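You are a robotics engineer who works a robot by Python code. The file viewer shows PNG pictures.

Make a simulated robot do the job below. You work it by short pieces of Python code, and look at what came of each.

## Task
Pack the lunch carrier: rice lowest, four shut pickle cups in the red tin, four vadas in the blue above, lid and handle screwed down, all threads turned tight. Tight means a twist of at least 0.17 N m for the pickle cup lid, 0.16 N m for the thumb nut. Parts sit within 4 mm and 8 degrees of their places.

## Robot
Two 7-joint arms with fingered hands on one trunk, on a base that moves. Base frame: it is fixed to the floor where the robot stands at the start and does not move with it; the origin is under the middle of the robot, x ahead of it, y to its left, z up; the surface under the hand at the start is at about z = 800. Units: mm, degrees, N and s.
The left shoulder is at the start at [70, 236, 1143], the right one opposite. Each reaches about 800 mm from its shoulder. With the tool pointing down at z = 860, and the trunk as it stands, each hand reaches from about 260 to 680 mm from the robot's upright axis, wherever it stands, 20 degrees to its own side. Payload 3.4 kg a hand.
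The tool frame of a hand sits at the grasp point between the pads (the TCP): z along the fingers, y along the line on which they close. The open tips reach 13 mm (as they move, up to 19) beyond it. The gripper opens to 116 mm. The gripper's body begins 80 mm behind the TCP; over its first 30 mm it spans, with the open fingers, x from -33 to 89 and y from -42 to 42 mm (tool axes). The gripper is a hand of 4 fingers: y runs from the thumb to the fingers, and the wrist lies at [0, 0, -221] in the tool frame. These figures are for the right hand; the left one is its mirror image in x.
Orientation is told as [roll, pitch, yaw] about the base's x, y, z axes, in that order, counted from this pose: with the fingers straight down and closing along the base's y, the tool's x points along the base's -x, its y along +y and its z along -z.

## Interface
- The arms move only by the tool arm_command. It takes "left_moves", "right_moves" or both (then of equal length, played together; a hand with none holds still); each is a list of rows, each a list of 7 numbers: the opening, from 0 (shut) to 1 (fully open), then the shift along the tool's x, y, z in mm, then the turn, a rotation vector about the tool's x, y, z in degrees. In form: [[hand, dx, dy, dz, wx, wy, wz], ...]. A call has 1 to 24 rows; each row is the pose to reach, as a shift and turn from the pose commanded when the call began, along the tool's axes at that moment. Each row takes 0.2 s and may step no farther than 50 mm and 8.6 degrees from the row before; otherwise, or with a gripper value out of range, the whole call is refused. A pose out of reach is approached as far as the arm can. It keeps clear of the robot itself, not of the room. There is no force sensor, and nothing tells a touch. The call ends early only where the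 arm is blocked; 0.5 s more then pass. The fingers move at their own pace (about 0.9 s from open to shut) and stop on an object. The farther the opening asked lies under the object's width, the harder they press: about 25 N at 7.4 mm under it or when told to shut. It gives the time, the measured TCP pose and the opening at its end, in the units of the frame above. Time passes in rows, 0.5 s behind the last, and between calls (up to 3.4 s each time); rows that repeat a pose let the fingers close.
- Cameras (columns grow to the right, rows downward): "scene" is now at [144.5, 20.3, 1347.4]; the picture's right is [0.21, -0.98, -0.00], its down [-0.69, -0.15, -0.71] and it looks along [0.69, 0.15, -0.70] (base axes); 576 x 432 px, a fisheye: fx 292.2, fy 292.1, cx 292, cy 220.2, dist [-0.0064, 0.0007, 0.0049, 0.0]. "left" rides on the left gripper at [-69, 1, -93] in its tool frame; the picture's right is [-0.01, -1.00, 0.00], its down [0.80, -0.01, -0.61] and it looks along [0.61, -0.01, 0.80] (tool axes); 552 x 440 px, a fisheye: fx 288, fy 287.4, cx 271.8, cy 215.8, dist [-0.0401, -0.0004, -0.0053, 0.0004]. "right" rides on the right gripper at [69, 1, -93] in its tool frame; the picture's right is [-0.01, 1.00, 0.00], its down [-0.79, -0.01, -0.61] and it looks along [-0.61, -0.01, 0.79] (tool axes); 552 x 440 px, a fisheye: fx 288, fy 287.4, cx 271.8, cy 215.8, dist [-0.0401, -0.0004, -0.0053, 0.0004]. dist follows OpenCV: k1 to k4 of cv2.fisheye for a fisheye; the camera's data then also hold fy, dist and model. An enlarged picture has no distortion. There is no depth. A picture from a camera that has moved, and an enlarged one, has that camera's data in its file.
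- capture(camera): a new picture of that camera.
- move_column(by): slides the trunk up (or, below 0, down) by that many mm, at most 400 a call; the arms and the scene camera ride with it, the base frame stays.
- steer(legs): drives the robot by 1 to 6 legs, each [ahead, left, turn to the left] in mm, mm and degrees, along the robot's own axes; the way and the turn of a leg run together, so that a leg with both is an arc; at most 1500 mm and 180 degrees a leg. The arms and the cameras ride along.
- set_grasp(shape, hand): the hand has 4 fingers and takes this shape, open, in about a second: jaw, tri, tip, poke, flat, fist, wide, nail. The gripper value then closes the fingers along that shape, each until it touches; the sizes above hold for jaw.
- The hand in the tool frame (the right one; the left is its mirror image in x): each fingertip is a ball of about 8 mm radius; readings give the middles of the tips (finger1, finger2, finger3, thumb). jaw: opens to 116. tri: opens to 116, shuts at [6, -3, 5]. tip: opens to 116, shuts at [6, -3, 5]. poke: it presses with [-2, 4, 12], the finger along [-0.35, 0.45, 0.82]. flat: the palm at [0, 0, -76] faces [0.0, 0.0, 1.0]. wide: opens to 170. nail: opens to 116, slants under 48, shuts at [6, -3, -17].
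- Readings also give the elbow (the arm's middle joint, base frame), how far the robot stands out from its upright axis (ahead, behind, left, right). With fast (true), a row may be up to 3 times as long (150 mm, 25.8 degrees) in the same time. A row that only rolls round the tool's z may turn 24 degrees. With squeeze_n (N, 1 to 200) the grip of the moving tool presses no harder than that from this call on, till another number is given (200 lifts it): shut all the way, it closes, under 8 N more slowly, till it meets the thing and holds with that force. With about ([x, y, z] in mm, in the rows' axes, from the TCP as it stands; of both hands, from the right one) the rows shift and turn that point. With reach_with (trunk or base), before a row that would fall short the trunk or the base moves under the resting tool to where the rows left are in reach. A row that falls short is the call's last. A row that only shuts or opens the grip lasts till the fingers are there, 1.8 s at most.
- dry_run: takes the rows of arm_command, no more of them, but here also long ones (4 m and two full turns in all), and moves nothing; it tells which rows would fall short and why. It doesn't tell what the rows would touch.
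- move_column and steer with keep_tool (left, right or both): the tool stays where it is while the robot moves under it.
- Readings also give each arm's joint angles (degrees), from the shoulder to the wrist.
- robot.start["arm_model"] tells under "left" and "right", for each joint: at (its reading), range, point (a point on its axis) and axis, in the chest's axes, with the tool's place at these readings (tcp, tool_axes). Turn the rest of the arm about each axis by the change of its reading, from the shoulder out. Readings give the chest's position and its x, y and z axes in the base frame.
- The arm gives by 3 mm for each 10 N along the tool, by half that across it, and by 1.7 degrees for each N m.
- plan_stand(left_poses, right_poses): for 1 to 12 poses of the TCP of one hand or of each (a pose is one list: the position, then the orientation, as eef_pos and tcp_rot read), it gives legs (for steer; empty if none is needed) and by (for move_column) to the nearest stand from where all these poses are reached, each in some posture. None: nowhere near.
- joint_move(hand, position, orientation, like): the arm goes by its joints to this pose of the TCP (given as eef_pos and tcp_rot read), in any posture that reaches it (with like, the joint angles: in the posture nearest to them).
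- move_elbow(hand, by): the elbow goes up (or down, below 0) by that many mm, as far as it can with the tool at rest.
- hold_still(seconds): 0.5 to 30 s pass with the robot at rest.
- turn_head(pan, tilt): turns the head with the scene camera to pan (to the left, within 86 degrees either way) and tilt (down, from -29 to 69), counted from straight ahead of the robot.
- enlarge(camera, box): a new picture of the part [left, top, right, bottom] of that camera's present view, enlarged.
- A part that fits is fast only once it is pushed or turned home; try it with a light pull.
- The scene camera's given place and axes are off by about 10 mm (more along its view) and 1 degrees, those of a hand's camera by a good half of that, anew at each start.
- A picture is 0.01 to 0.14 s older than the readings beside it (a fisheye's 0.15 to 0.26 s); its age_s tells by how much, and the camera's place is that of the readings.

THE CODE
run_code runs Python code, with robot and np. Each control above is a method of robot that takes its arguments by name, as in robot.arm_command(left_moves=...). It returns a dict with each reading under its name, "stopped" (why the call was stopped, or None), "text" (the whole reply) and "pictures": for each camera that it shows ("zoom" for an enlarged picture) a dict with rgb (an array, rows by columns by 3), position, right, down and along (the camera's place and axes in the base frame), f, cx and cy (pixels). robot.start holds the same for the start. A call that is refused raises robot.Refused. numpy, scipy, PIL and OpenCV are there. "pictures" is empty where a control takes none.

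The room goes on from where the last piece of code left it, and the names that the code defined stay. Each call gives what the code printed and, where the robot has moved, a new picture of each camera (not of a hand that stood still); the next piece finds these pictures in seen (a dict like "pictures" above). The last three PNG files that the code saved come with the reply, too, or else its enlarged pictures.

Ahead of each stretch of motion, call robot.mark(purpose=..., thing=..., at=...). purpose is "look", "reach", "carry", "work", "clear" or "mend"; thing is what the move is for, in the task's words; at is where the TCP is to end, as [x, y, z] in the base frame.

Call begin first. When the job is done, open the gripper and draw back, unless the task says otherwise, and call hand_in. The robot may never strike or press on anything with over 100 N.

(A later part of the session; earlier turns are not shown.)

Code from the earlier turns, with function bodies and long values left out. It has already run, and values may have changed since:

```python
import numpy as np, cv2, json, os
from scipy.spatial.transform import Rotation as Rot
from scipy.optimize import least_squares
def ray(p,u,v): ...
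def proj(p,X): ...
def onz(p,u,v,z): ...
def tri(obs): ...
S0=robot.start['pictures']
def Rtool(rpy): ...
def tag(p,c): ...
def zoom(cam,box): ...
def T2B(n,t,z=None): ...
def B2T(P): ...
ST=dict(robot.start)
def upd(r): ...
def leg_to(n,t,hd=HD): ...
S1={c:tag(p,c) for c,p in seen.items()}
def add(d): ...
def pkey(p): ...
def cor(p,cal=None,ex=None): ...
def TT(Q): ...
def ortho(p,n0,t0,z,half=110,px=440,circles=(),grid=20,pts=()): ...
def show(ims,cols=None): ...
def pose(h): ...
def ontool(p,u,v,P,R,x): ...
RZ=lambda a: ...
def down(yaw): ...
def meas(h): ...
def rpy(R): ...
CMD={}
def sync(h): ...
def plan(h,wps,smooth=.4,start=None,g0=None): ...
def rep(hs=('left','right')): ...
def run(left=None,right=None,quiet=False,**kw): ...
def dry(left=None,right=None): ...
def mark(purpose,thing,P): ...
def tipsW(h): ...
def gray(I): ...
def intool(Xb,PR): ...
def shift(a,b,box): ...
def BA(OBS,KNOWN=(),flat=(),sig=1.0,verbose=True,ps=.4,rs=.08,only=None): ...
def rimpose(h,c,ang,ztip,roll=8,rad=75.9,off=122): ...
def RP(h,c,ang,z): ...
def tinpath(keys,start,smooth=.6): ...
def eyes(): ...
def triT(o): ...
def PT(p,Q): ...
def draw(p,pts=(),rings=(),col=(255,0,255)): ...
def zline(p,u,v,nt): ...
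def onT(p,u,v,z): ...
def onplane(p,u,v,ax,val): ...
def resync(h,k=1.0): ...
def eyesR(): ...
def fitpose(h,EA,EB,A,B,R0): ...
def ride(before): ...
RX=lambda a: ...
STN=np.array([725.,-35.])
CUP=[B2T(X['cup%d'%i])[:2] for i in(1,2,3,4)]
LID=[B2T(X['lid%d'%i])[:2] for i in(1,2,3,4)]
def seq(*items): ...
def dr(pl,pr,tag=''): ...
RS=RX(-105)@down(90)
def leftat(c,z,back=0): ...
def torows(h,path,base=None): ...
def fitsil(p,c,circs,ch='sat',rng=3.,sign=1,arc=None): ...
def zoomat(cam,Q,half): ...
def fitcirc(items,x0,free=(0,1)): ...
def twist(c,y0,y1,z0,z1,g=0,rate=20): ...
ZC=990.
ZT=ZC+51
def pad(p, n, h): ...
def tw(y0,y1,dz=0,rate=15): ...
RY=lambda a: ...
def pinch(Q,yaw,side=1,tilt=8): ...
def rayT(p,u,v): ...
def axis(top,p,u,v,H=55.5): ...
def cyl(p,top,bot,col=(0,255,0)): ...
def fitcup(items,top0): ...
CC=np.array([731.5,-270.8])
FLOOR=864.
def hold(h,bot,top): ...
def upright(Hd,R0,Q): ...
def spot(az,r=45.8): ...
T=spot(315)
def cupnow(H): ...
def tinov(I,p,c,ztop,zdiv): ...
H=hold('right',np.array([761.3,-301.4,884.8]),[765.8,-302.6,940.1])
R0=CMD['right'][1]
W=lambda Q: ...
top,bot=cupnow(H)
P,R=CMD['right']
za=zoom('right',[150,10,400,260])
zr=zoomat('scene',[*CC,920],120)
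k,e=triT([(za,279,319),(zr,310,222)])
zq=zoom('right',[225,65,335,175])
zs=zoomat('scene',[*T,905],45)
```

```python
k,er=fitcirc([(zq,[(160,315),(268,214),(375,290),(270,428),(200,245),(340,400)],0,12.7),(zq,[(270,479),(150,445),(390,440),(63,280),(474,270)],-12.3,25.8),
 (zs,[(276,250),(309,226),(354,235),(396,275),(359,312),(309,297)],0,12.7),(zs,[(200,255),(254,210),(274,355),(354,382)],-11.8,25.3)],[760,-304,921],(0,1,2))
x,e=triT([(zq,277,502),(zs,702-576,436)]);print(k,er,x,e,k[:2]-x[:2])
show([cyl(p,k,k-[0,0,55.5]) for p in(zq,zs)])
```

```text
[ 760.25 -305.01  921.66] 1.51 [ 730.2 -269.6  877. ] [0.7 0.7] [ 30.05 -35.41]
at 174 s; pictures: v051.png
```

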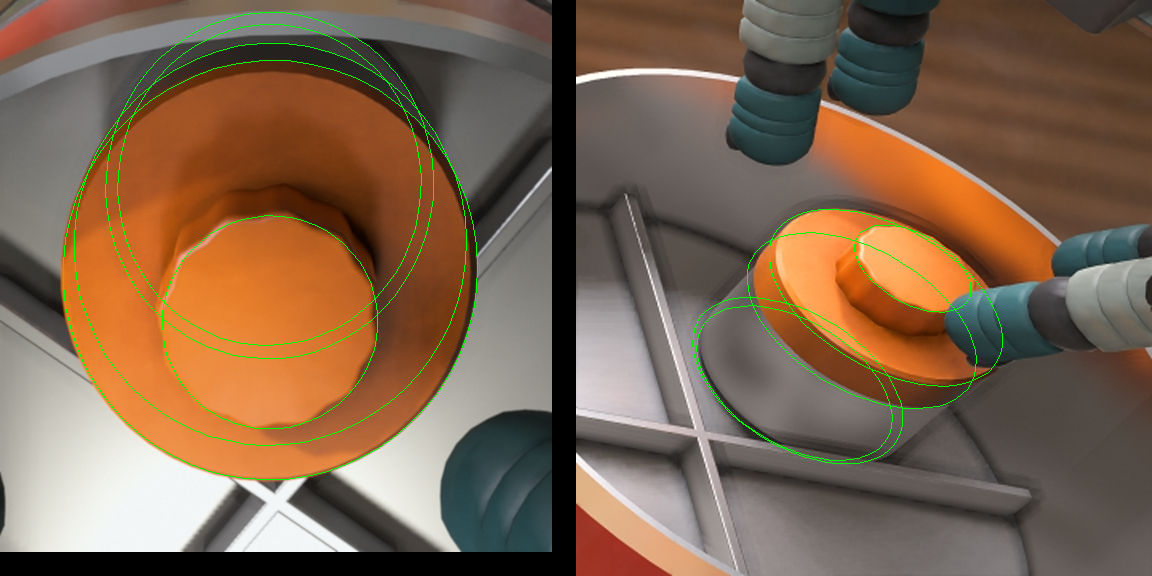

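```python
resync('right');CC=np.array([730.8,-270.2]);FLOOR=866.3;T=spot(315)
K=np.array([760.0,-304.4,921.8])
Pk,Rk=pinch(K,127,tilt=4)
mark('mend','pickle cup',Pk)
run(right=plan('right',[(Pk+[0,0,10],Rk,.3,60),(Pk,Rk,.3,25)],smooth=.3));upd(robot.hold_still(seconds=.5));print(tipsW('right'))
za=zoom('right',[190,70,355,235])
P,R=CMD['right'];run(right=[(P,R,g) for g in(.2,.1,.1,.1)]);print(ST['right_fingertips'],tipsW('right'))
zb=zoom('right',[190,70,355,235]);zs=zoomat('scene',[*T,915],55)
show([za['rgb'],zb['rgb'],zs['rgb']])
```

```text
right at [ 749.1 -289.8  928.2] [ 1.00e-01 -4.30e+00  1.27e+02] err [ 0.3 -0.3  0.4] [0.18 0.26 0.01] w 33.6 j [80, 55, -83, 80, -91, 89, -12]
[[ 739.6 -320.   921.8]
 [ 717.3 -289.8  925. ]
 [ 758.1 -260.2  924.3]
 [ 780.5 -288.8  922.1]]
right at [ 749.2 -289.7  928.3] [ 1.00e-01 -4.30e+00  1.27e+02] err [ 0.4 -0.2  0.5] [0.18 0.26 0.01] w 18.9 j [80, 55, -83, 80, -91, 89, -12]
[[18.4, 17.0, 3.6], [-18.6, 4.5, -0.1], [-19.3, -6.2, 0.3], [19.4, -17.1, 3.8]] [[ 746.5 -314.4  923.4]
 [ 734.5 -277.6  929.8]
 [ 742.6 -270.6  929.4]
 [ 774.4 -294.7  923. ]]
at 177 s; pictures: scene, right, v052.png
```

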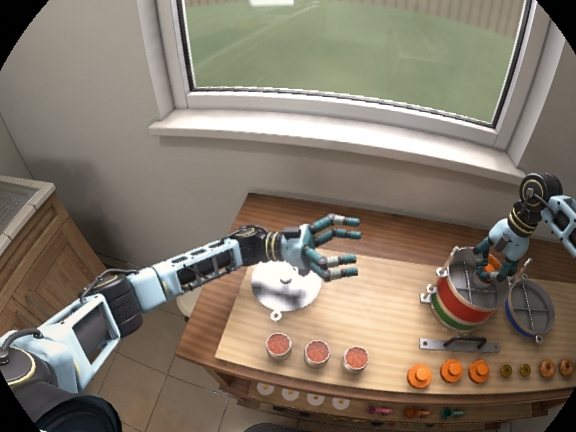

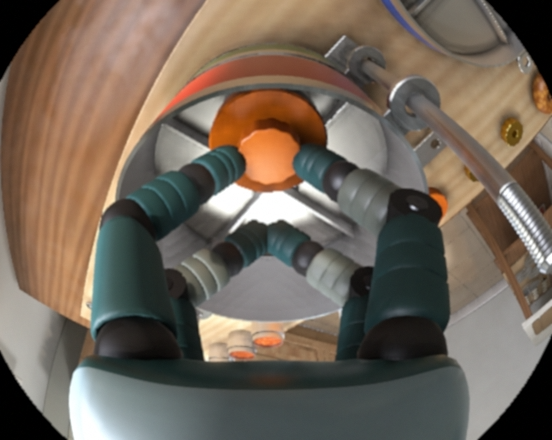

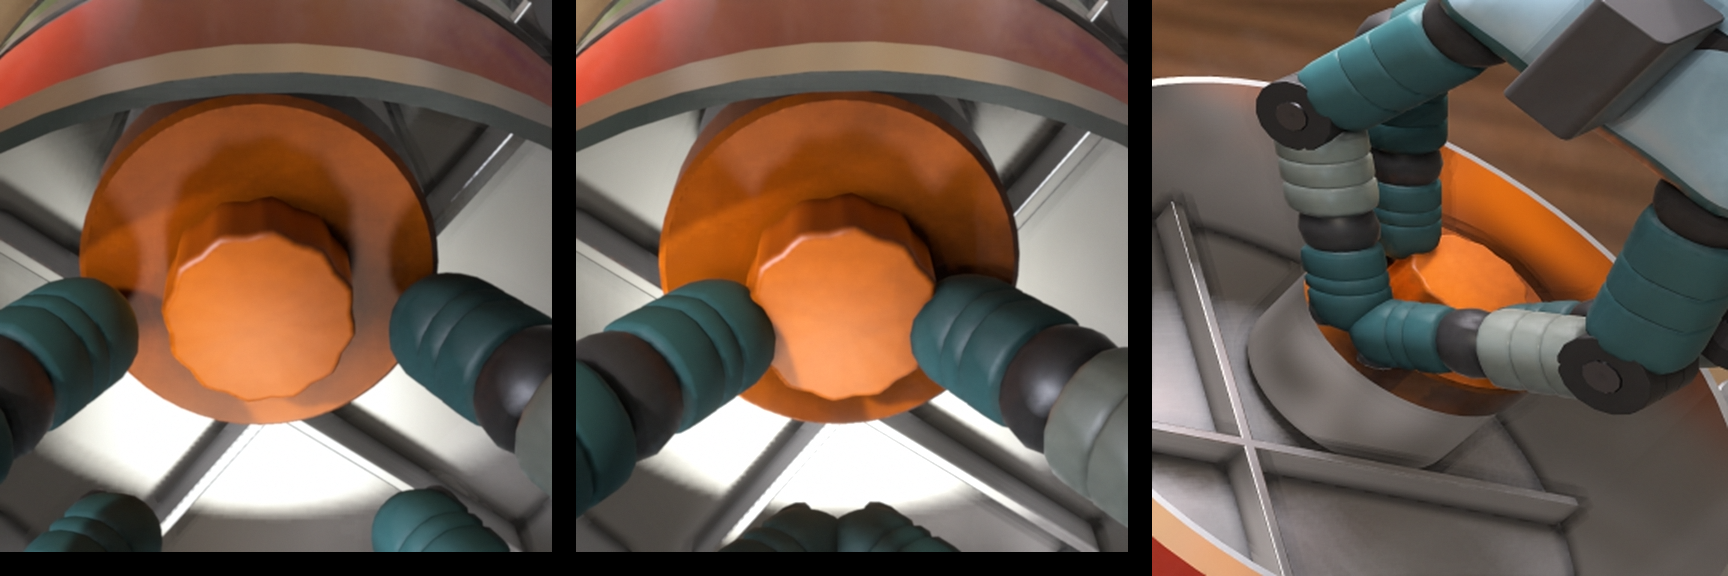

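```python
P,R=CMD['right'];d=np.array([*(T-np.array([760.0,-304.9])),0]);print(d)
run(right=plan('right',[(P+[0,0,5],None,.1,20),(P+d+[0,0,5],None,.1,15)],smooth=.3));upd(robot.hold_still(seconds=.5))
zb2=zoom('right',[190,70,355,235]);print(shift(zb,zb2,[200,190,340,280]),shift(zb,zb2,[140,100,400,170]))
run(right=plan('right',[(P+d+[0,0,-.5],None,.1,15),(None,None,.1,50,41,.3),(None,None,.3,50,41,.4),(P+d+[0,0,45],None,.33,90)],smooth=.3));upd(robot.hold_still(seconds=.5))
zq=zoom('right',[215,55,335,175]);zs=zoomat('scene',[*T,905],45)
show([zb2['rgb']]+[tinov(cyl(p,np.array([*T,921.7]),np.array([*T,866.2])),p,CC,927.5,876.5) for p in(zq,zs)])
```

```text
[3.3546159  2.48452261 0.        ]
right at [ 753.7 -288.2  933.6] [ 1.00e-01 -4.30e+00  1.27e+02] err [ 1.5 -1.1  0.8] [0.18 0.26 0.01] w 16.6 j [81, 54, -83, 80, -91, 90, -12]
(-1, -4, 1.0) (-2, -3, 0.95)
right at [ 751.2 -287.8  972.6] [ 1.00e-01 -4.30e+00  1.27e+02] err [-0.9 -0.8 -0.2] [0.18 0.26 0.01] w 37.6 j [86, 54, -83, 80, -89, 94, -11]
at 183 s; pictures: scene, right, v053.png
```

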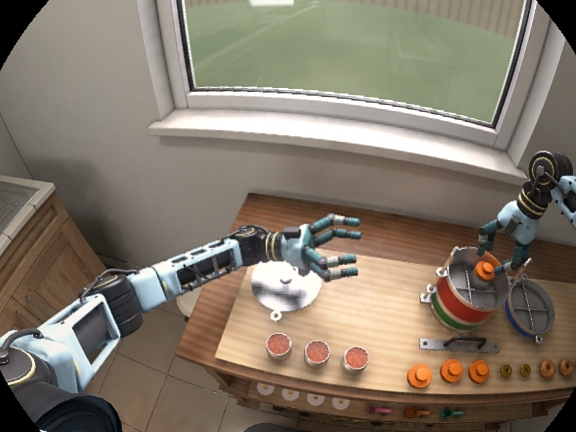

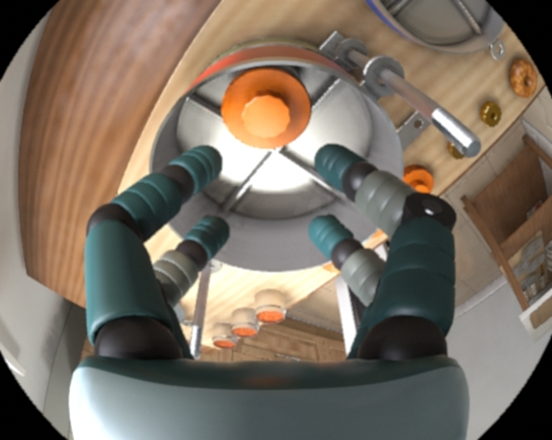

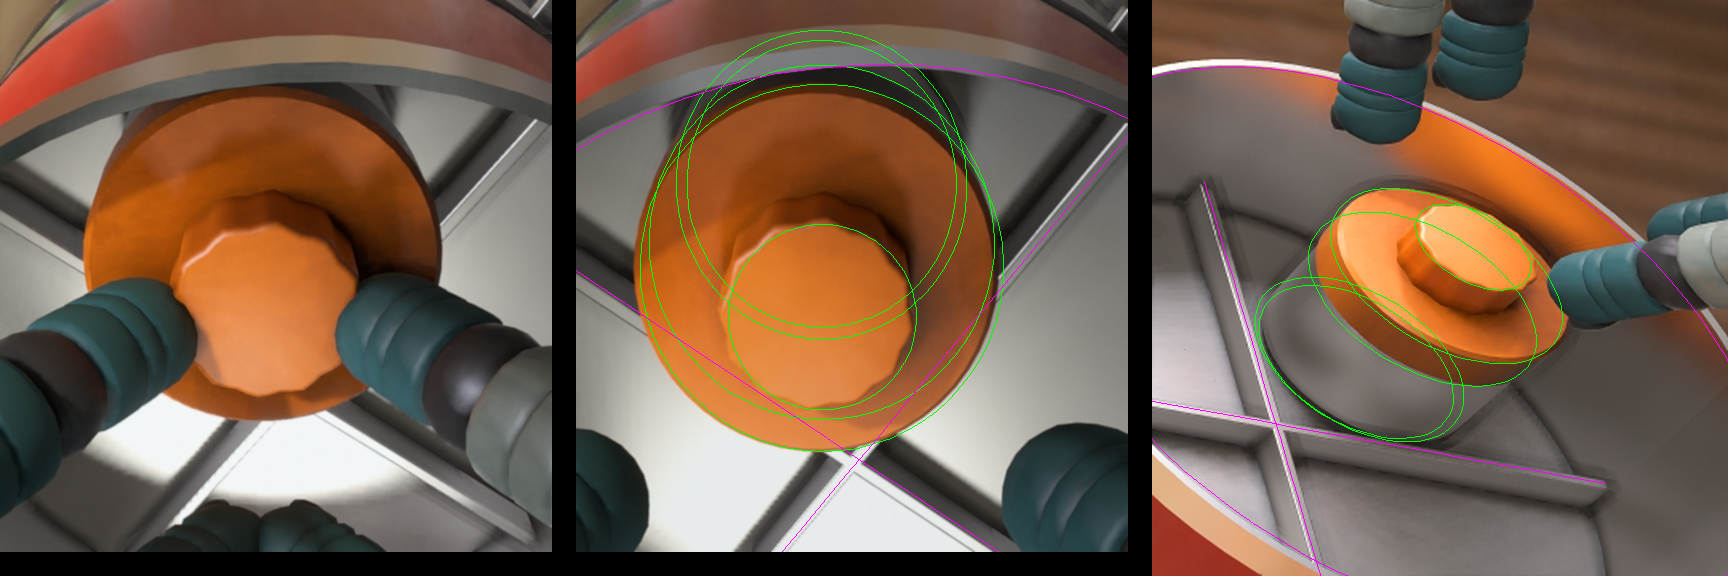

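```python
def settle(): upd(robot.hold_still(seconds=.5))
def fetch_lid(i,via,yaw0=276,yaw1=345):
    L=LID[i];Cu=CUP[i]
    resync('right',.6)
    pr=plan('right',via+[([*L,872],down(yaw0-8),.48,150),([*L,838],down(yaw0),.46,70),([*L,825],None,.44,30)])
    mark('reach','pickle cup lid',[*L,825])
    run(right=pr)
    P,R=CMD['right'];run(right=[(P,R,0)]*2);print(ST['right_fingertips'])
    if not 30<ST['right_width']<40: raise RuntimeError('width')
    mark('carry','pickle cup lid',[*Cu,861])
    run(right=plan('right',[([L[0],L[1]+5,885],down(yaw0+8),0,130),([Cu[0],Cu[1]-10,892],down(yaw1-5),0,200),([*Cu,876],down(yaw1),0,70)]));settle();rep(['right'])
    za=zoom('right',[190,90,355,255]);P,R=meas('right')
    show([draw(za,rings=[([*P[:2],P[2]-4.5],26),([*P[:2],P[2]-16.2],26),([*P[:2],P[2]+7],12.7),([*Cu,839.5],25.2),([*Cu,809.5],25.)]),zoomat('scene',[*Cu,850],50)['rgb']])
    return za
via=[([690,-280,985],down(140),.35,120),([590,-215,950],down(215),.45,150)]
chk=seq(([690,-280,985],down(140),.35),([590,-215,950],down(215),.45),([*LID[1],825],down(276),.4),([*CUP[1],890],down(345),.3),*[([*CUP[1],858],down(y),.3) for y in(345,280,210,140,70,15)])
dr(None,chk)
za=fetch_lid(1,via)
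```

```text
every row is in reach
right at [ 541.7 -167.5  825.4] [  0.    0.1 -84. ] err [0.8 0.2 0.4] [0.1  0.01 0.  ] w 51.8 j [68, 65, -99, 132, -117, 76, -114]
right at [ 541.7 -167.5  825.5] [  0.1   0.1 -84. ] err [0.8 0.2 0.5] [ 0.11 -0.09 -0.  ] w 35.8 j [68, 65, -99, 132, -117, 76, -114]
[[18.9, 25.0, 4.0], [-19.1, 23.6, 4.5], [-19.2, -24.5, 4.5], [19.0, -23.8, 4.5]]
right at [554.6 122.3 877.2] [  0.1   0.4 -14.7] err [ 0.6 -0.8  1.2] [0.2  0.36 0.3 ] w 34.8 j [78, 2, -96, 97, -103, 85, -159]
right at [554.6 122.3 877.2] [  0.1   0.4 -14.7] err [ 0.6 -0.8  1.2] [0.2  0.36 0.3 ] w 34.8 j [78, 2, -96, 97, -103, 85, -159]
at 195 s; pictures: scene, right, v054.png
```

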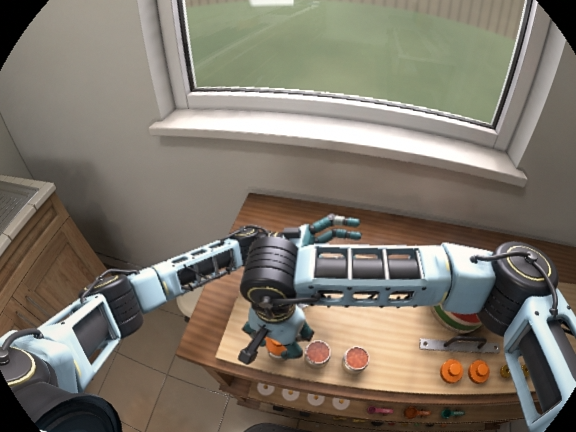

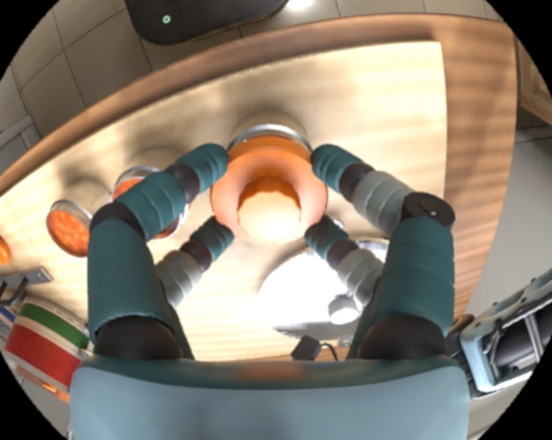

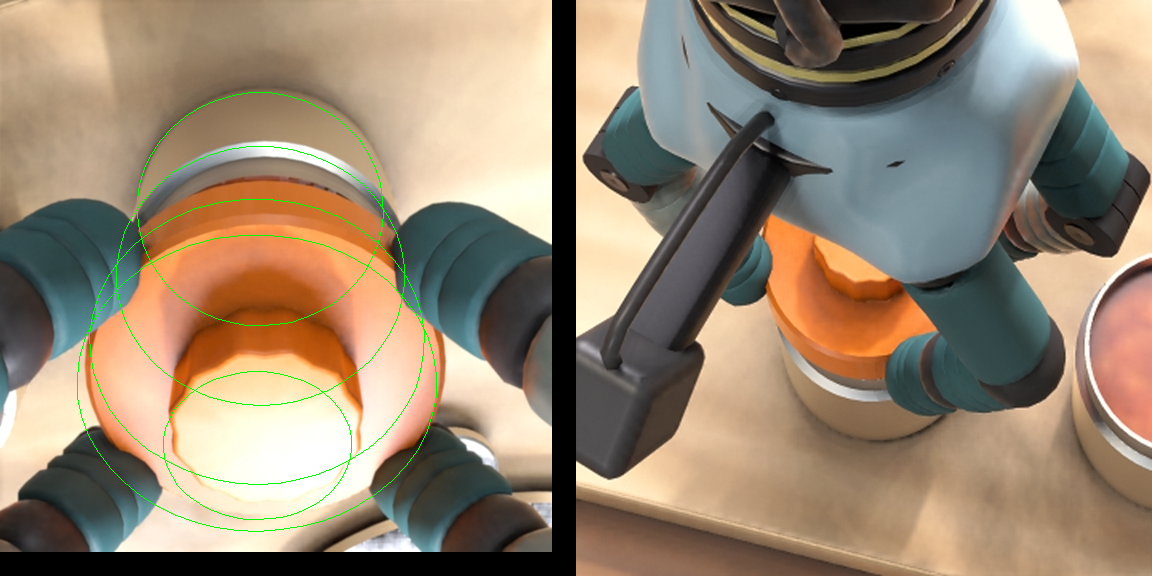

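```python
def arcfit(p,c,z,r,span=50,ch='g',sign=0,rng=3.5):
    """fit centre from the arc nearest to the camera"""
    im=p['rgb'].astype(np.float32);A=cv2.GaussianBlur({'sat':(im[...,0]-im[...,2])/(im[...,0]+20)*255,'g':im.mean(2)}[ch],(0,0),1.)
    from scipy.ndimage import map_coordinates as mc
    q=cor(p);o=B2T(q['position']);a0=np.arctan2(*(o[:2]-c)[::-1]);a=a0+np.radians(np.linspace(-span,span,50));u=np.c_[np.cos(a),np.sin(a)];b=(-1e9,)
    for i in np.arange(-rng,rng+.1,.2):
        for j in np.arange(-rng,rng+.1,.2):
            cc=np.array(c)+[i,j];v=[mc(A,proj(q,TT(np.c_[cc+(r+d)*u,np.full(50,z)])).T[::-1],order=1) for d in(-.3,.3)]
            dd=v[0]-v[1];s=np.clip(dd*sign if sign else abs(dd),-5,30).mean()
            if s>b[0]: b=(s,cc)
    return b[1].round(2),round(float(b[0]),1)
def lid_vs_cup(za,i):
    P,R=meas('right');zt=P[2]-4.3
    l,dr_,s=fitsil(za,P[:2],[(zt-.8,25.6),(zt-12.2,25.6)],rng=3)
    c,s2=arcfit(za,CUP[i],839.3,25.1,span=42,sign=1);c2,s3=arcfit(za,CUP[i],810.3,24.8,span=55,sign=1)
    print('lid',l,dr_,s,'cup shoulder',c,s2,'foot',c2,s3,'tcp',P.round(1))
    show([draw(za,rings=[([*l,zt-.8],25.6+dr_),([*l,zt-12.2],25.6+dr_),([*l,zt+11.5],12.7),([*c,839.3],25.1),([*c2,810.3],24.8)])])
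    return l,c,c2
l,c,c2=lid_vs_cup(za,1)
```

```text
lid [552.5  124.04] 0.52 25.6 cup shoulder [553.28 124.19] 25.2 foot [553.08 124.19] 17.8 tcp [554.6 122.3 877.2]
at 195 s; pictures: v055.png
```

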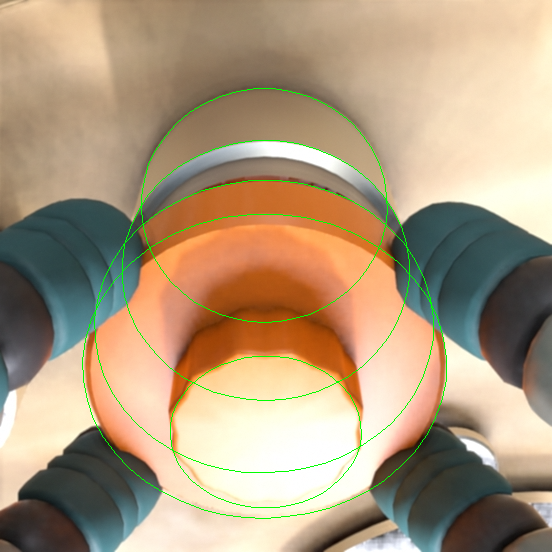

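```python
def screw(d,yaw1=345,yaw2=20):
    P,R=CMD['right'];e=meas('right')[0][2]-P[2];cc=P[:2]+d
    mark('carry','pickle cup lid',[*cc,861])
    p=plan('right',[([*cc,869-e],None,0,30),([*cc,858.6-e],None,0,20)],smooth=.3)
    run(right=p,quiet=True);z0=meas('right')[0][2]
    zA=zoom('right',[190,90,355,255])
    mark('work','pickle cup lid',[*cc,859])
    run(right=twist(cc,yaw1,yaw2,858.4-e,856.2-e));settle();print('z from',z0,'to',meas('right')[0][2]);rep(['right']);print(ST['right_fingertips'])
    zB=zoom('right',[190,90,355,255]);show([zA['rgb'],zB['rgb'],zoomat('scene',[*cc,845],50)['rgb']])
screw(np.array([.6,.15]))
```

```text
right at [554.2 123.5 858.3] [ 0.  -0.1 20.3] err [-0.3  0.3  3.3] [ 0.03 -0.09  0.3 ] w 34.9 j [52, 1, -77, 96, -128, 103, 156]
z from 859.8 to 858.3
right at [554.2 123.5 858.3] [ 0.  -0.1 20.3] err [-0.3  0.3  3.3] [ 0.03 -0.09  0.3 ] w 34.9 j [52, 1, -77, 96, -128, 103, 156]
[[19.4, 23.5, 4.1], [-19.1, 23.6, 4.5], [-19.5, -23.8, 2.8], [19.3, -22.5, 3.6]]
at 202 s; pictures: scene, right, v056.png
```

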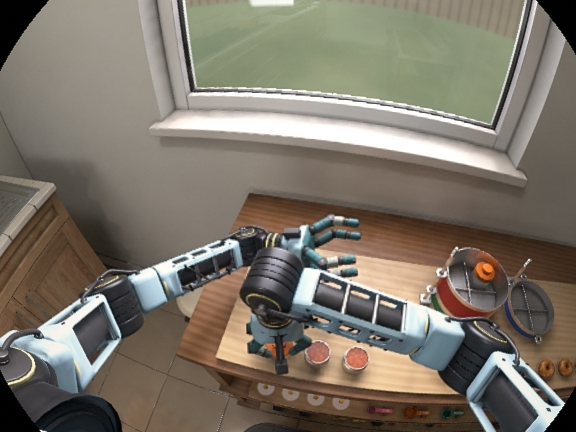

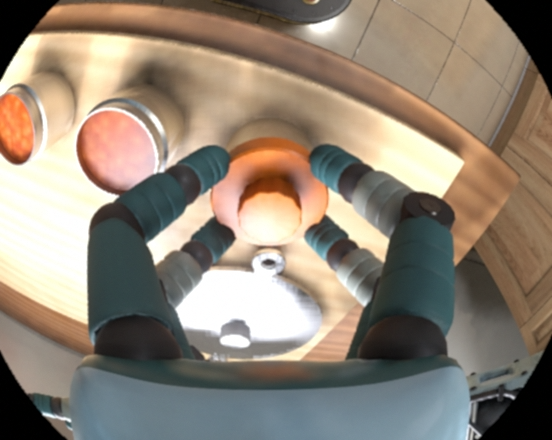

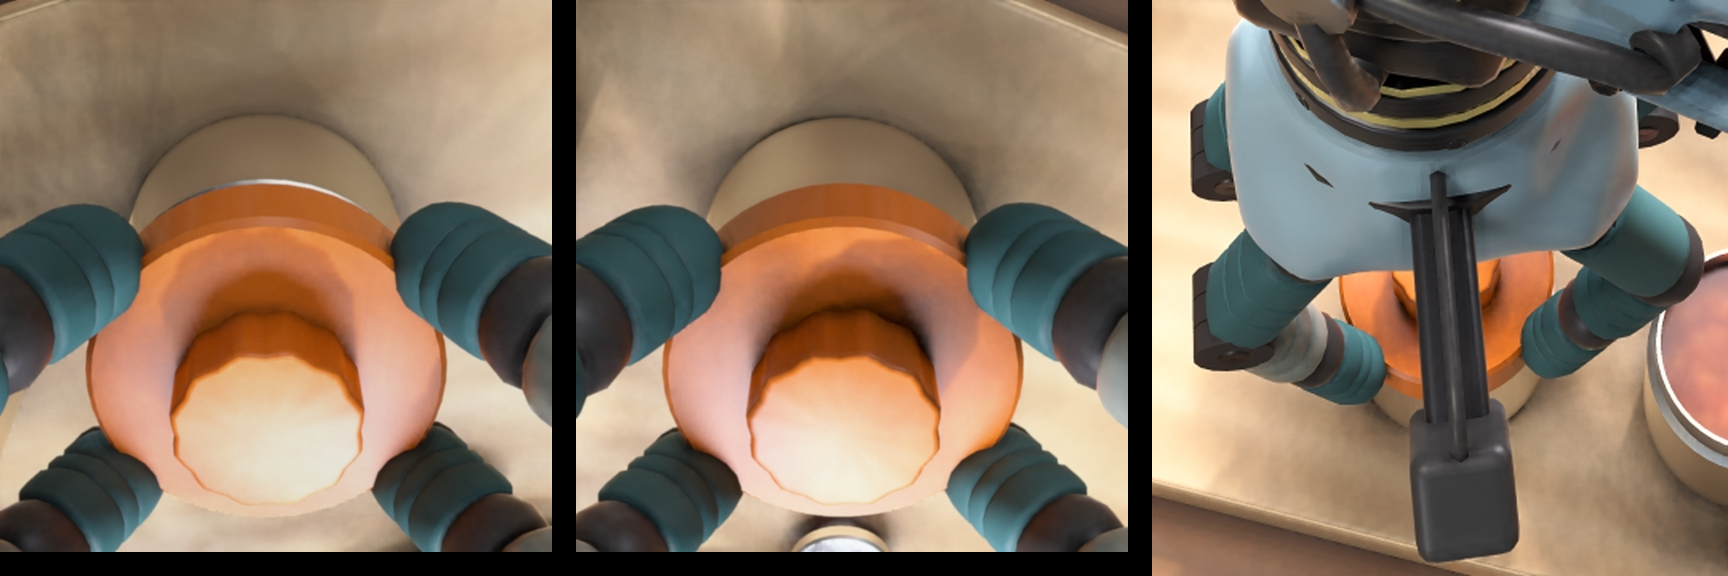

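```python
def to_station(i):
    resync('left',.5)
    P,R=CMD['right'];y=rpy(R)[2];c=P[:2]
    pr=plan('right',[([*c,875],down(y+3),0,50),([c[0]+4,c[1]-15,915],down(45),0,130),([590,min(55,c[1]-20),990],down(110),0,160),([712,-33,ZT],down(180),0,160),([*STN,ZT],down(190),0,60)])[:]
    pl=plan('left',[(leftat(STN,ZC+14,30),RS,.62,80),(leftat(STN,ZC+14,2),RS,.58,50)]);pl=pad(pl,len(pr)-len(pl)+1,'left')
    mark('carry','pickle cup',[*STN,ZT])
    run(left=pl,right=pr,quiet=True);settle();rep()
    zc=zoom('left',[150,90,400,330]);zd=zoomat('scene',[*STN,ZC+30],70);show([zc['rgb'],zd['rgb']])
    return zc
def yawerr(h):
    P,R=meas(h);return np.degrees(Rot.from_matrix(R@CMD[h][1].T).as_rotvec())[2]
def tighten(y0=190,y1=125):
    PL,RL=CMD['left'];P,R=CMD['right']
    mark('work','pickle cup lid',P)
    run(left=[(PL,RL,g) for g in(.45,.3,.3,.3)],quiet=True);l0,r0=yawerr('left'),yawerr('right');zc0=zoom('left',[190,160,350,330]);za0=zoom('right',[190,90,355,255])
    run(right=twist(P[:2],y0,y1,P[2],P[2]-.4,rate=15),quiet=True);settle();l1,r1=yawerr('left'),yawerr('right');rep()
    print('twist left %.2f right %.2f deg -> %.2f / %.2f Nm'%(l1-l0,r1-r0,-(l1-l0)/1.7,(r1-r0)/1.7))
    zc1=zoom('left',[190,160,350,330]);za1=zoom('right',[190,90,355,255]);show([zc0['rgb'],zc1['rgb'],za0['rgb'],za1['rgb']],2)
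zc=to_station(1)
```

```text
left at [726.1 -33.9 983.1] [179.5  75.1 -90.4] err [ 1.1 -0.3 -0.9] [0.1  0.13 0.08] w 67.9 j [44, 22, -65, 67, -13, 57, -26]
right at [ 725.5  -35.9 1041.2] [ 0.0e+00 -1.0e-01 -1.7e+02] err [ 0.5 -0.9  0.2] [-0.02  0.1  -0.  ] w 0.0 j [91, 23, -78, 84, -90, 102, -39]
at 210 s; pictures: scene, right, left, v057.png
```

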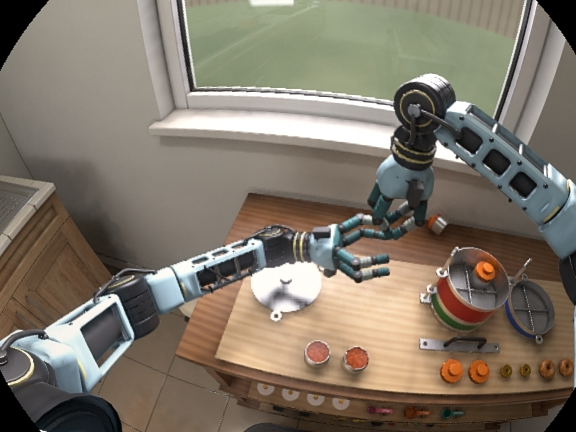

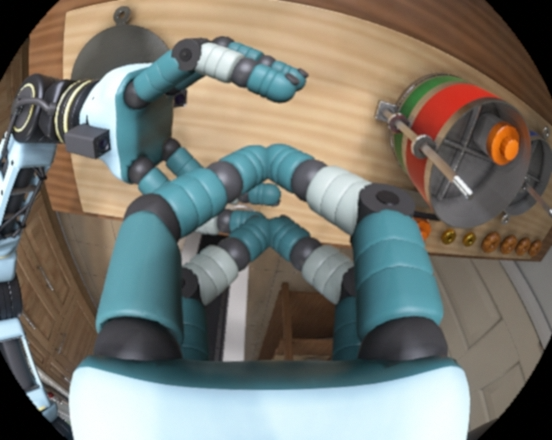

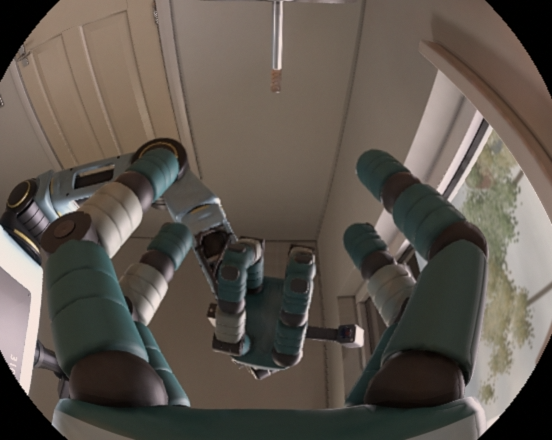

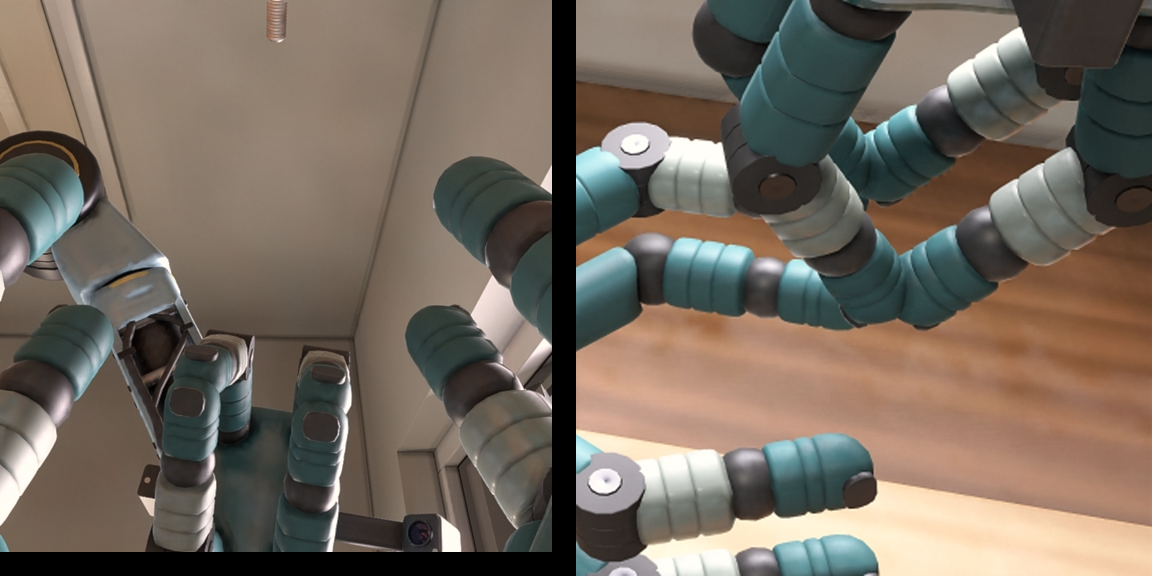

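```python
zf=zoom('scene',[415,203,460,245]);zg=zoom('scene',[200,170,576,410])
print(onT(zf,288,288,824))
show([zf['rgb'],zg['rgb']])
```

```text
[ 979.2 -238.2  824. ]
at 210 s; pictures: v058.png
```

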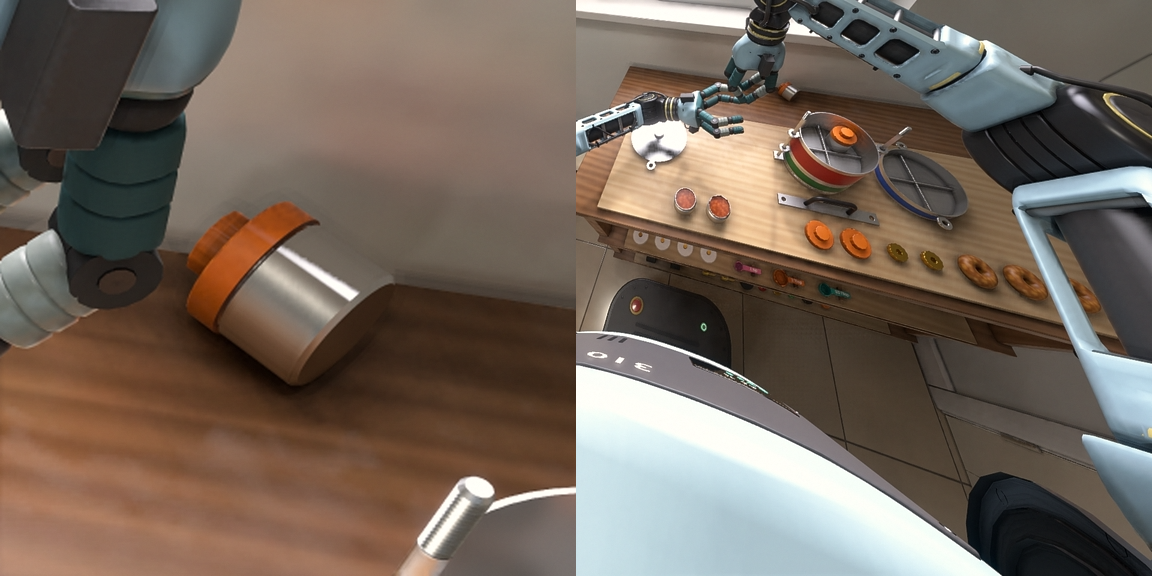

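```python
settle();zf2=zoom('scene',[415,203,460,245]);print(shift(zf,zf2,[190,200,400,390]))
for u,v in((180,252),(400,283),(570,308),(20,230)): print('edge',onT(zf2,u,v,798.5))
zh=zoom('right',[330,0,552,130])
show([zf2['rgb'],zh['rgb']])
```

```text
(0, 0, 1.0)
edge [1017.4 -214.2  798.5]
edge [1018.4 -292.6  798.5]
edge [1018.6 -351.5  798.5]
edge [1016.4 -155.7  798.5]
at 210 s; pictures: scene, v059.png
```

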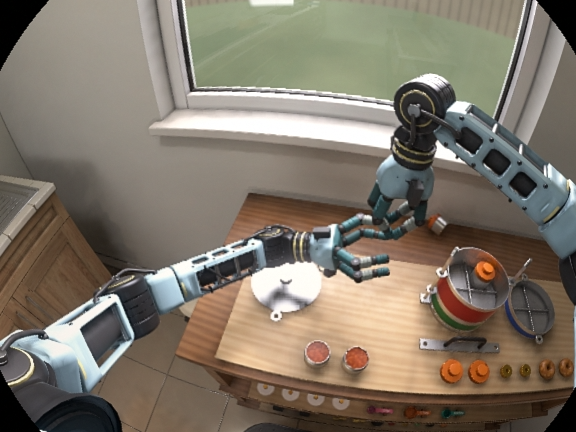

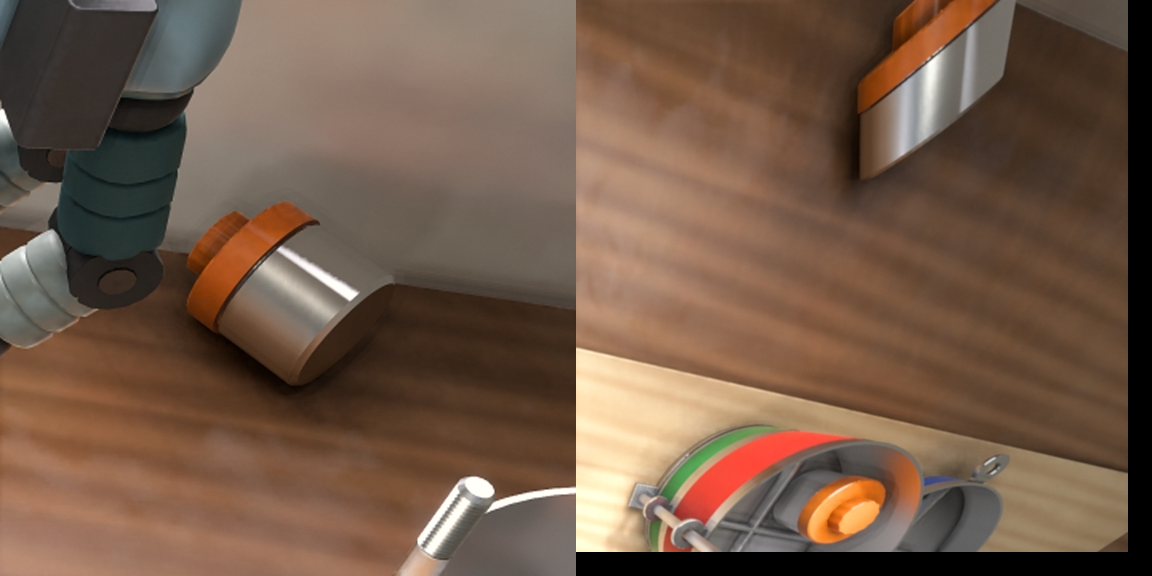

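```python
def fitlying(items,x0):
    a=np.linspace(0,2*np.pi,360)
    def unp(x):
        ax=np.array([np.cos(x[3])*np.cos(x[4]),np.sin(x[3])*np.cos(x[4]),np.sin(x[4])]);e1=np.cross([0,0,1],ax);e1/=np.linalg.norm(e1);return x[:3],ax,e1,np.cross(ax,e1)
    def res(x):
        b,ax,e1,e2=unp(x);out=[x[4]*300]
        for p,pts,hh,r in items:
            uv=PT(p,b+hh*ax+r*(np.outer(np.cos(a),e1)+np.outer(np.sin(a),e2)))
            for q in pts:
                d=np.linalg.norm(uv-q,axis=1);i=d.argmin();tn=uv[(i+1)%359]-uv[i-1 if i else 358];tn/=np.linalg.norm(tn);out.append(np.cross(tn,np.array(q)-uv[i]))
        return out
    s=least_squares(res,x0,x_scale=[1,1,1,.02,.02]);b,ax,_,_=unp(s.x);return b,ax,np.abs(s.fun).max()
b,ax,er=fitlying([(zf2,[(297,385),(305,345),(330,312),(360,290),(393,279),(345,360),(380,315)],1.2,25),(zf2,[(218,332),(230,295),(258,262),(290,237),(318,222)],31.8,26),(zf2,[(189,305),(200,277),(228,240),(262,213),(285,203)],43,26),(zf2,[(189,262),(205,235),(235,212)],55,12.7),
 (zh,[(286,180),(354,138),(427,77)],1.2,25),(zh,[(286,114),(354,58),(419,0)],31.8,26)],[970,-255,824,np.radians(50),0])
print(b.round(1),ax.round(3),np.degrees(np.arctan2(ax[1],ax[0])),er,(b+55.5*ax).round(1))
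show([cyl(p,b+55.5*ax,b) for p in(zf2,zh)])
print('sill',triT([(S0['scene'],385,90),(S1['scene'],428,137)]))
```

```text
[ 958.9 -254.2  825.5] [ 0.714  0.7   -0.004] 44.41937051417839 4.924232411103384 [ 998.5 -215.4  825.3]
sill (array([1011. , -454.8, 1017. ]), array([0.4, 0.4]))
at 210 s; pictures: v060.png
```

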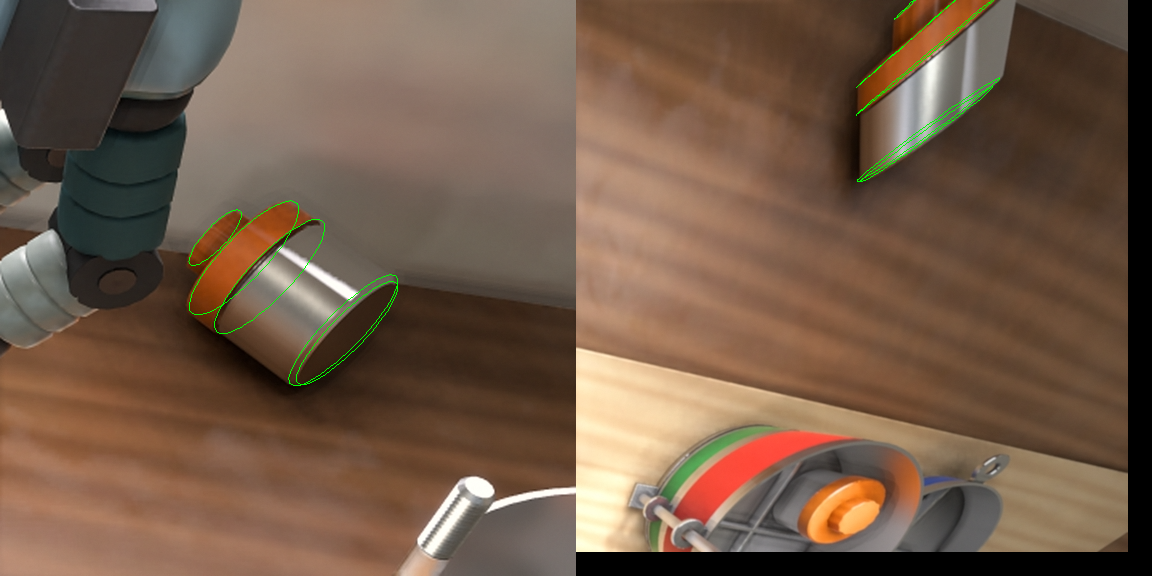

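```python
AM=robot.start['arm_model']
def FK(h,q):
    m=AM[h];Tm=np.eye(4);pts=[]
    for i in range(7):
        pts.append(Tm[:3,:3]@m['point'][i]+Tm[:3,3])
        Rr=Rot.from_rotvec(np.array(m['axis'][i])*np.radians(q[i]-m['at'][i])).as_matrix();A=np.eye(4);A[:3,:3]=Rr;A[:3,3]=m['point'][i]-Rr@m['point'][i];Tm=Tm@A
    return Tm[:3,:3]@m['tcp']+Tm[:3,3],Tm[:3,:3]@np.array(m['tool_axes']).T,np.array(pts)
def IK(h,P,R,base,q0,elbz=None):
    n,t,hd,z=base;Q=RZ(-hd);p=Q@(np.array(P)-[n+2,t,z]);Rl=Q@R;rg=np.array(AM[h]['range']);q0=np.clip(q0,rg[:,0]+1,rg[:,1]-1)
    def res(q):
        a,b,pts=FK(h,q);ez=(pts[5][2]+pts[1][2])/2+10 if elbz is None else elbz
        return np.r_[a-p,np.degrees(Rot.from_matrix(b.T@Rl).as_rotvec())*3,(pts[3][2]-ez)*.02]
    s=least_squares(res,q0,bounds=(rg[:,0],rg[:,1]));pts=FK(h,s.x)[2]@Q+[n+2,t,z]
    return s.x.round(0),np.linalg.norm(s.fun[:6]).round(1),pts[3].round(0),pts[5].round(0)
base0=(*B2T(np.array(ST['robot x, y, heading']))[:2],0,ST['chest position'][2]);print(base0)
print(IK('left',*meas('left'),base0,ST['left_joint angles']),ST['left_joint angles'])
FB,FAX=b.copy(),np.array([ax[0],ax[1],0])/np.linalg.norm(ax[:2]);FYAW=np.degrees(np.arctan2(FAX[1],FAX[0]))
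def lying(side,e,rho,hh=18,up=0):
    """side=+1: camera on the bottom side; -1: on the lid side"""
    R=down(FYAW+(180 if side>0 else 0));lat=np.cross([0,0,1],FAX)
    R=Rot.from_rotvec(-FAX*np.radians(rho)).as_matrix()@Rot.from_rotvec(-lat*np.radians(90-e)).as_matrix()@R
    return FB+hh*FAX-R@np.array([19*side,0,4.7+up]),R
for side,e,rho in((1,75,8),(1,88,20),(-1,75,8),(-1,65,0)):
    P,R=lying(side,e,rho);print(side,e,rho,'wrist',(P-221*R[:,2]).round(0))
    for bs in((215,35,-60,1100),(215,-60,-50,1100),(215,-150,-45,1150),(215,-250,-45,1198),(215,-300,-30,1150),(240,-430,0,1080)):
        print('  ',bs,*IK('left',P,R,bs,[80,30,-85,45,-90,85,-140 if side>0 else 0]))
```

```text
(np.float64(217.2013179548486), np.float64(35.16358171001295), 0, 1189.5)
(array([ 63.,  23., -97.,  64.,  23.,  60., -44.]), np.float64(0.0), array([ 518.,  353., 1068.]), array([725., 180., 926.])) [44.2, 21.7, -64.7, 66.6, -13.3, 56.7, -25.8]
1 75 8 wrist [ 896. -274. 1036.]
   (215, 35, -60, 1100) [  86.   30. -107.   20.  -90.   74. -172.] 0.8 [ 677.  -64. 1077.] [ 895. -273. 1037.]
   (215, -60, -50, 1100) [  85.   38.  -95.   43. -103.   77. -166.] 0.0 [ 701.  -44. 1079.] [ 896. -274. 1037.]
   (215, -150, -45, 1150) [  77.   46.  -90.   55. -109.   73. -166.] 0.0 [ 701.  -50. 1104.] [ 896. -274. 1037.]
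   (215, -250, -45, 1198) [  60.   61.  -76.   67. -115.   68. -169.] 0.0 [ 689.  -70. 1128.] [ 896. -274. 1037.]
   (215, -300, -30, 1150) [  93.   41. -121.   59.  -90.   59. -172.] 4.6 [ 666. -101. 1147.] [ 890. -276. 1036.]
   (240, -430, 0, 1080) [  99.   14. -124.   54.  -90.   54. -172.] 45.2 [ 579. -153. 1107.] [ 836. -290. 1017.]
1 88 20 wrist [ 899. -206. 1037.]
   (215, 35, -60, 1100) [  83.   54.  -92.   54.  -96.   63. -163.] 0.0 [ 723.   40. 1079.] [ 899. -205. 1037.]
   (215, -60, -50, 1100) [  83.   54.  -92.   62.  -97.   63. -165.] 0.0 [ 714.   34. 1079.] [ 899. -205. 1037.]
   (215, -150, -45, 1150) [  72.   59.  -85.   67. -100.   58. -170.] 0.0 [ 698.   14. 1104.] [ 899. -205. 1037.]
   (215, -250, -45, 1198) [  86.   71. -115.   75.  -90.   41. -172.] 7.5 [ 687.  -32. 1178.] [ 889. -211. 1036.]
   (215, -300, -30, 1150) [  92.   54. -115.   71.  -90.   47. -172.] 19.5 [ 652.  -40. 1144.] [ 874. -218. 1034.]
   (240, -430, 0, 1080) [  97.   25. -116.   63.  -90.   46. -172.] 58.6 [ 567. -103. 1100.] [ 825. -244. 1019.]
-1 75 8 wrist [ 896. -274. 1036.]
   (215, 35, -60, 1100) [  90.   24. -147.   15.  -50.   70.    4.] 0.0 [ 668.  -77. 1078.] [ 896. -274. 1037.]
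   (215, -60, -50, 1100) [  85.   38.  -95.   43. -103.   77.   14.] 0.0 [ 701.  -44. 1079.] [ 896. -274. 1037.]
   (215, -150, -45, 1150) [  77.   46.  -90.   55. -109.   73.   14.] 0.0 [ 701.  -50. 1104.] [ 896. -274. 1037.]
   (215, -250, -45, 1198) [  60.   61.  -76.   67. -115.   68.   11.] 0.0 [ 689.  -70. 1128.] [ 896. -274. 1037.]
   (215, -300, -30, 1150) [  78.   43.  -91.   56. -108.   70.    3.] 0.0 [ 661.  -92. 1104.] [ 896. -274. 1037.]
   (240, -430, 0, 1080) [  84.   -2.  -79.   11. -111.   70.  -30.] 9.5 [ 580. -231. 1059.] [ 881. -272. 1035.]
-1 65 0 wrist [ 891. -320. 1022.]
   (215, 35, -60, 1100) [  84.   22. -106.   11.  -98.   78.    7.] 17.6 [ 652.  -92. 1064.] [ 871. -300. 1023.]
   (215, -60, -50, 1100) [  84.   17. -105.   11. -100.   80.    2.] 2.0 [ 653. -130. 1063.] [ 889. -318. 1022.]
   (215, -150, -45, 1150) [  77.   35.  -92.   42. -115.   80.   12.] 0.0 [ 690. -104. 1096.] [ 891. -321. 1022.]
   (215, -250, -45, 1198) [  64.   53.  -81.   60. -123.   76.   14.] 0.0 [ 693. -110. 1120.] [ 891. -321. 1022.]
   (215, -300, -30, 1150) [  77.   34.  -92.   49. -117.   77.    5.] 0.0 [ 662. -134. 1096.] [ 891. -321. 1022.]
   (240, -430, 0, 1080) [  83.   -6.  -82.   11. -123.   71.  -24.] 12.3 [ 576. -252. 1052.] [ 872. -315. 1020.]
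at 210 s; pictures: none, as the robot has not moved
```

```python
pl0=cor(S0['left'])
for z in(100,150,200,250):
    print(z,[onz(pl0,u,v,z)[:2].round(0).tolist() for u,v in((316,90),(256,150),(379,150),(262,104),(371,106),(272,206),(362,200))])
sc=zoom('scene',[150,360,480,432])
lf=tag(robot.capture(camera='right')['pictures']['right'],'right')
show([cv2.resize(S0['scene']['rgb'][260:400,170:500],None,fx=3,fy=3,interpolation=cv2.INTER_CUBIC),sc['rgb']])
```

```text
100 [[217.0, 2.0], [-34.0, 222.0], [-16.0, -284.0], [157.0, 198.0], [171.0, -218.0], [-308.0, 157.0], [-270.0, -252.0]]
150 [[228.0, 10.0], [-11.0, 220.0], [6.0, -262.0], [170.0, 196.0], [184.0, -199.0], [-272.0, 157.0], [-236.0, -232.0]]
200 [[239.0, 18.0], [11.0, 217.0], [28.0, -240.0], [184.0, 195.0], [197.0, -181.0], [-235.0, 158.0], [-201.0, -212.0]]
250 [[249.0, 26.0], [34.0, 215.0], [50.0, -218.0], [198.0, 194.0], [210.0, -162.0], [-199.0, 159.0], [-167.0, -191.0]]
at 210 s; pictures: v061.png
```

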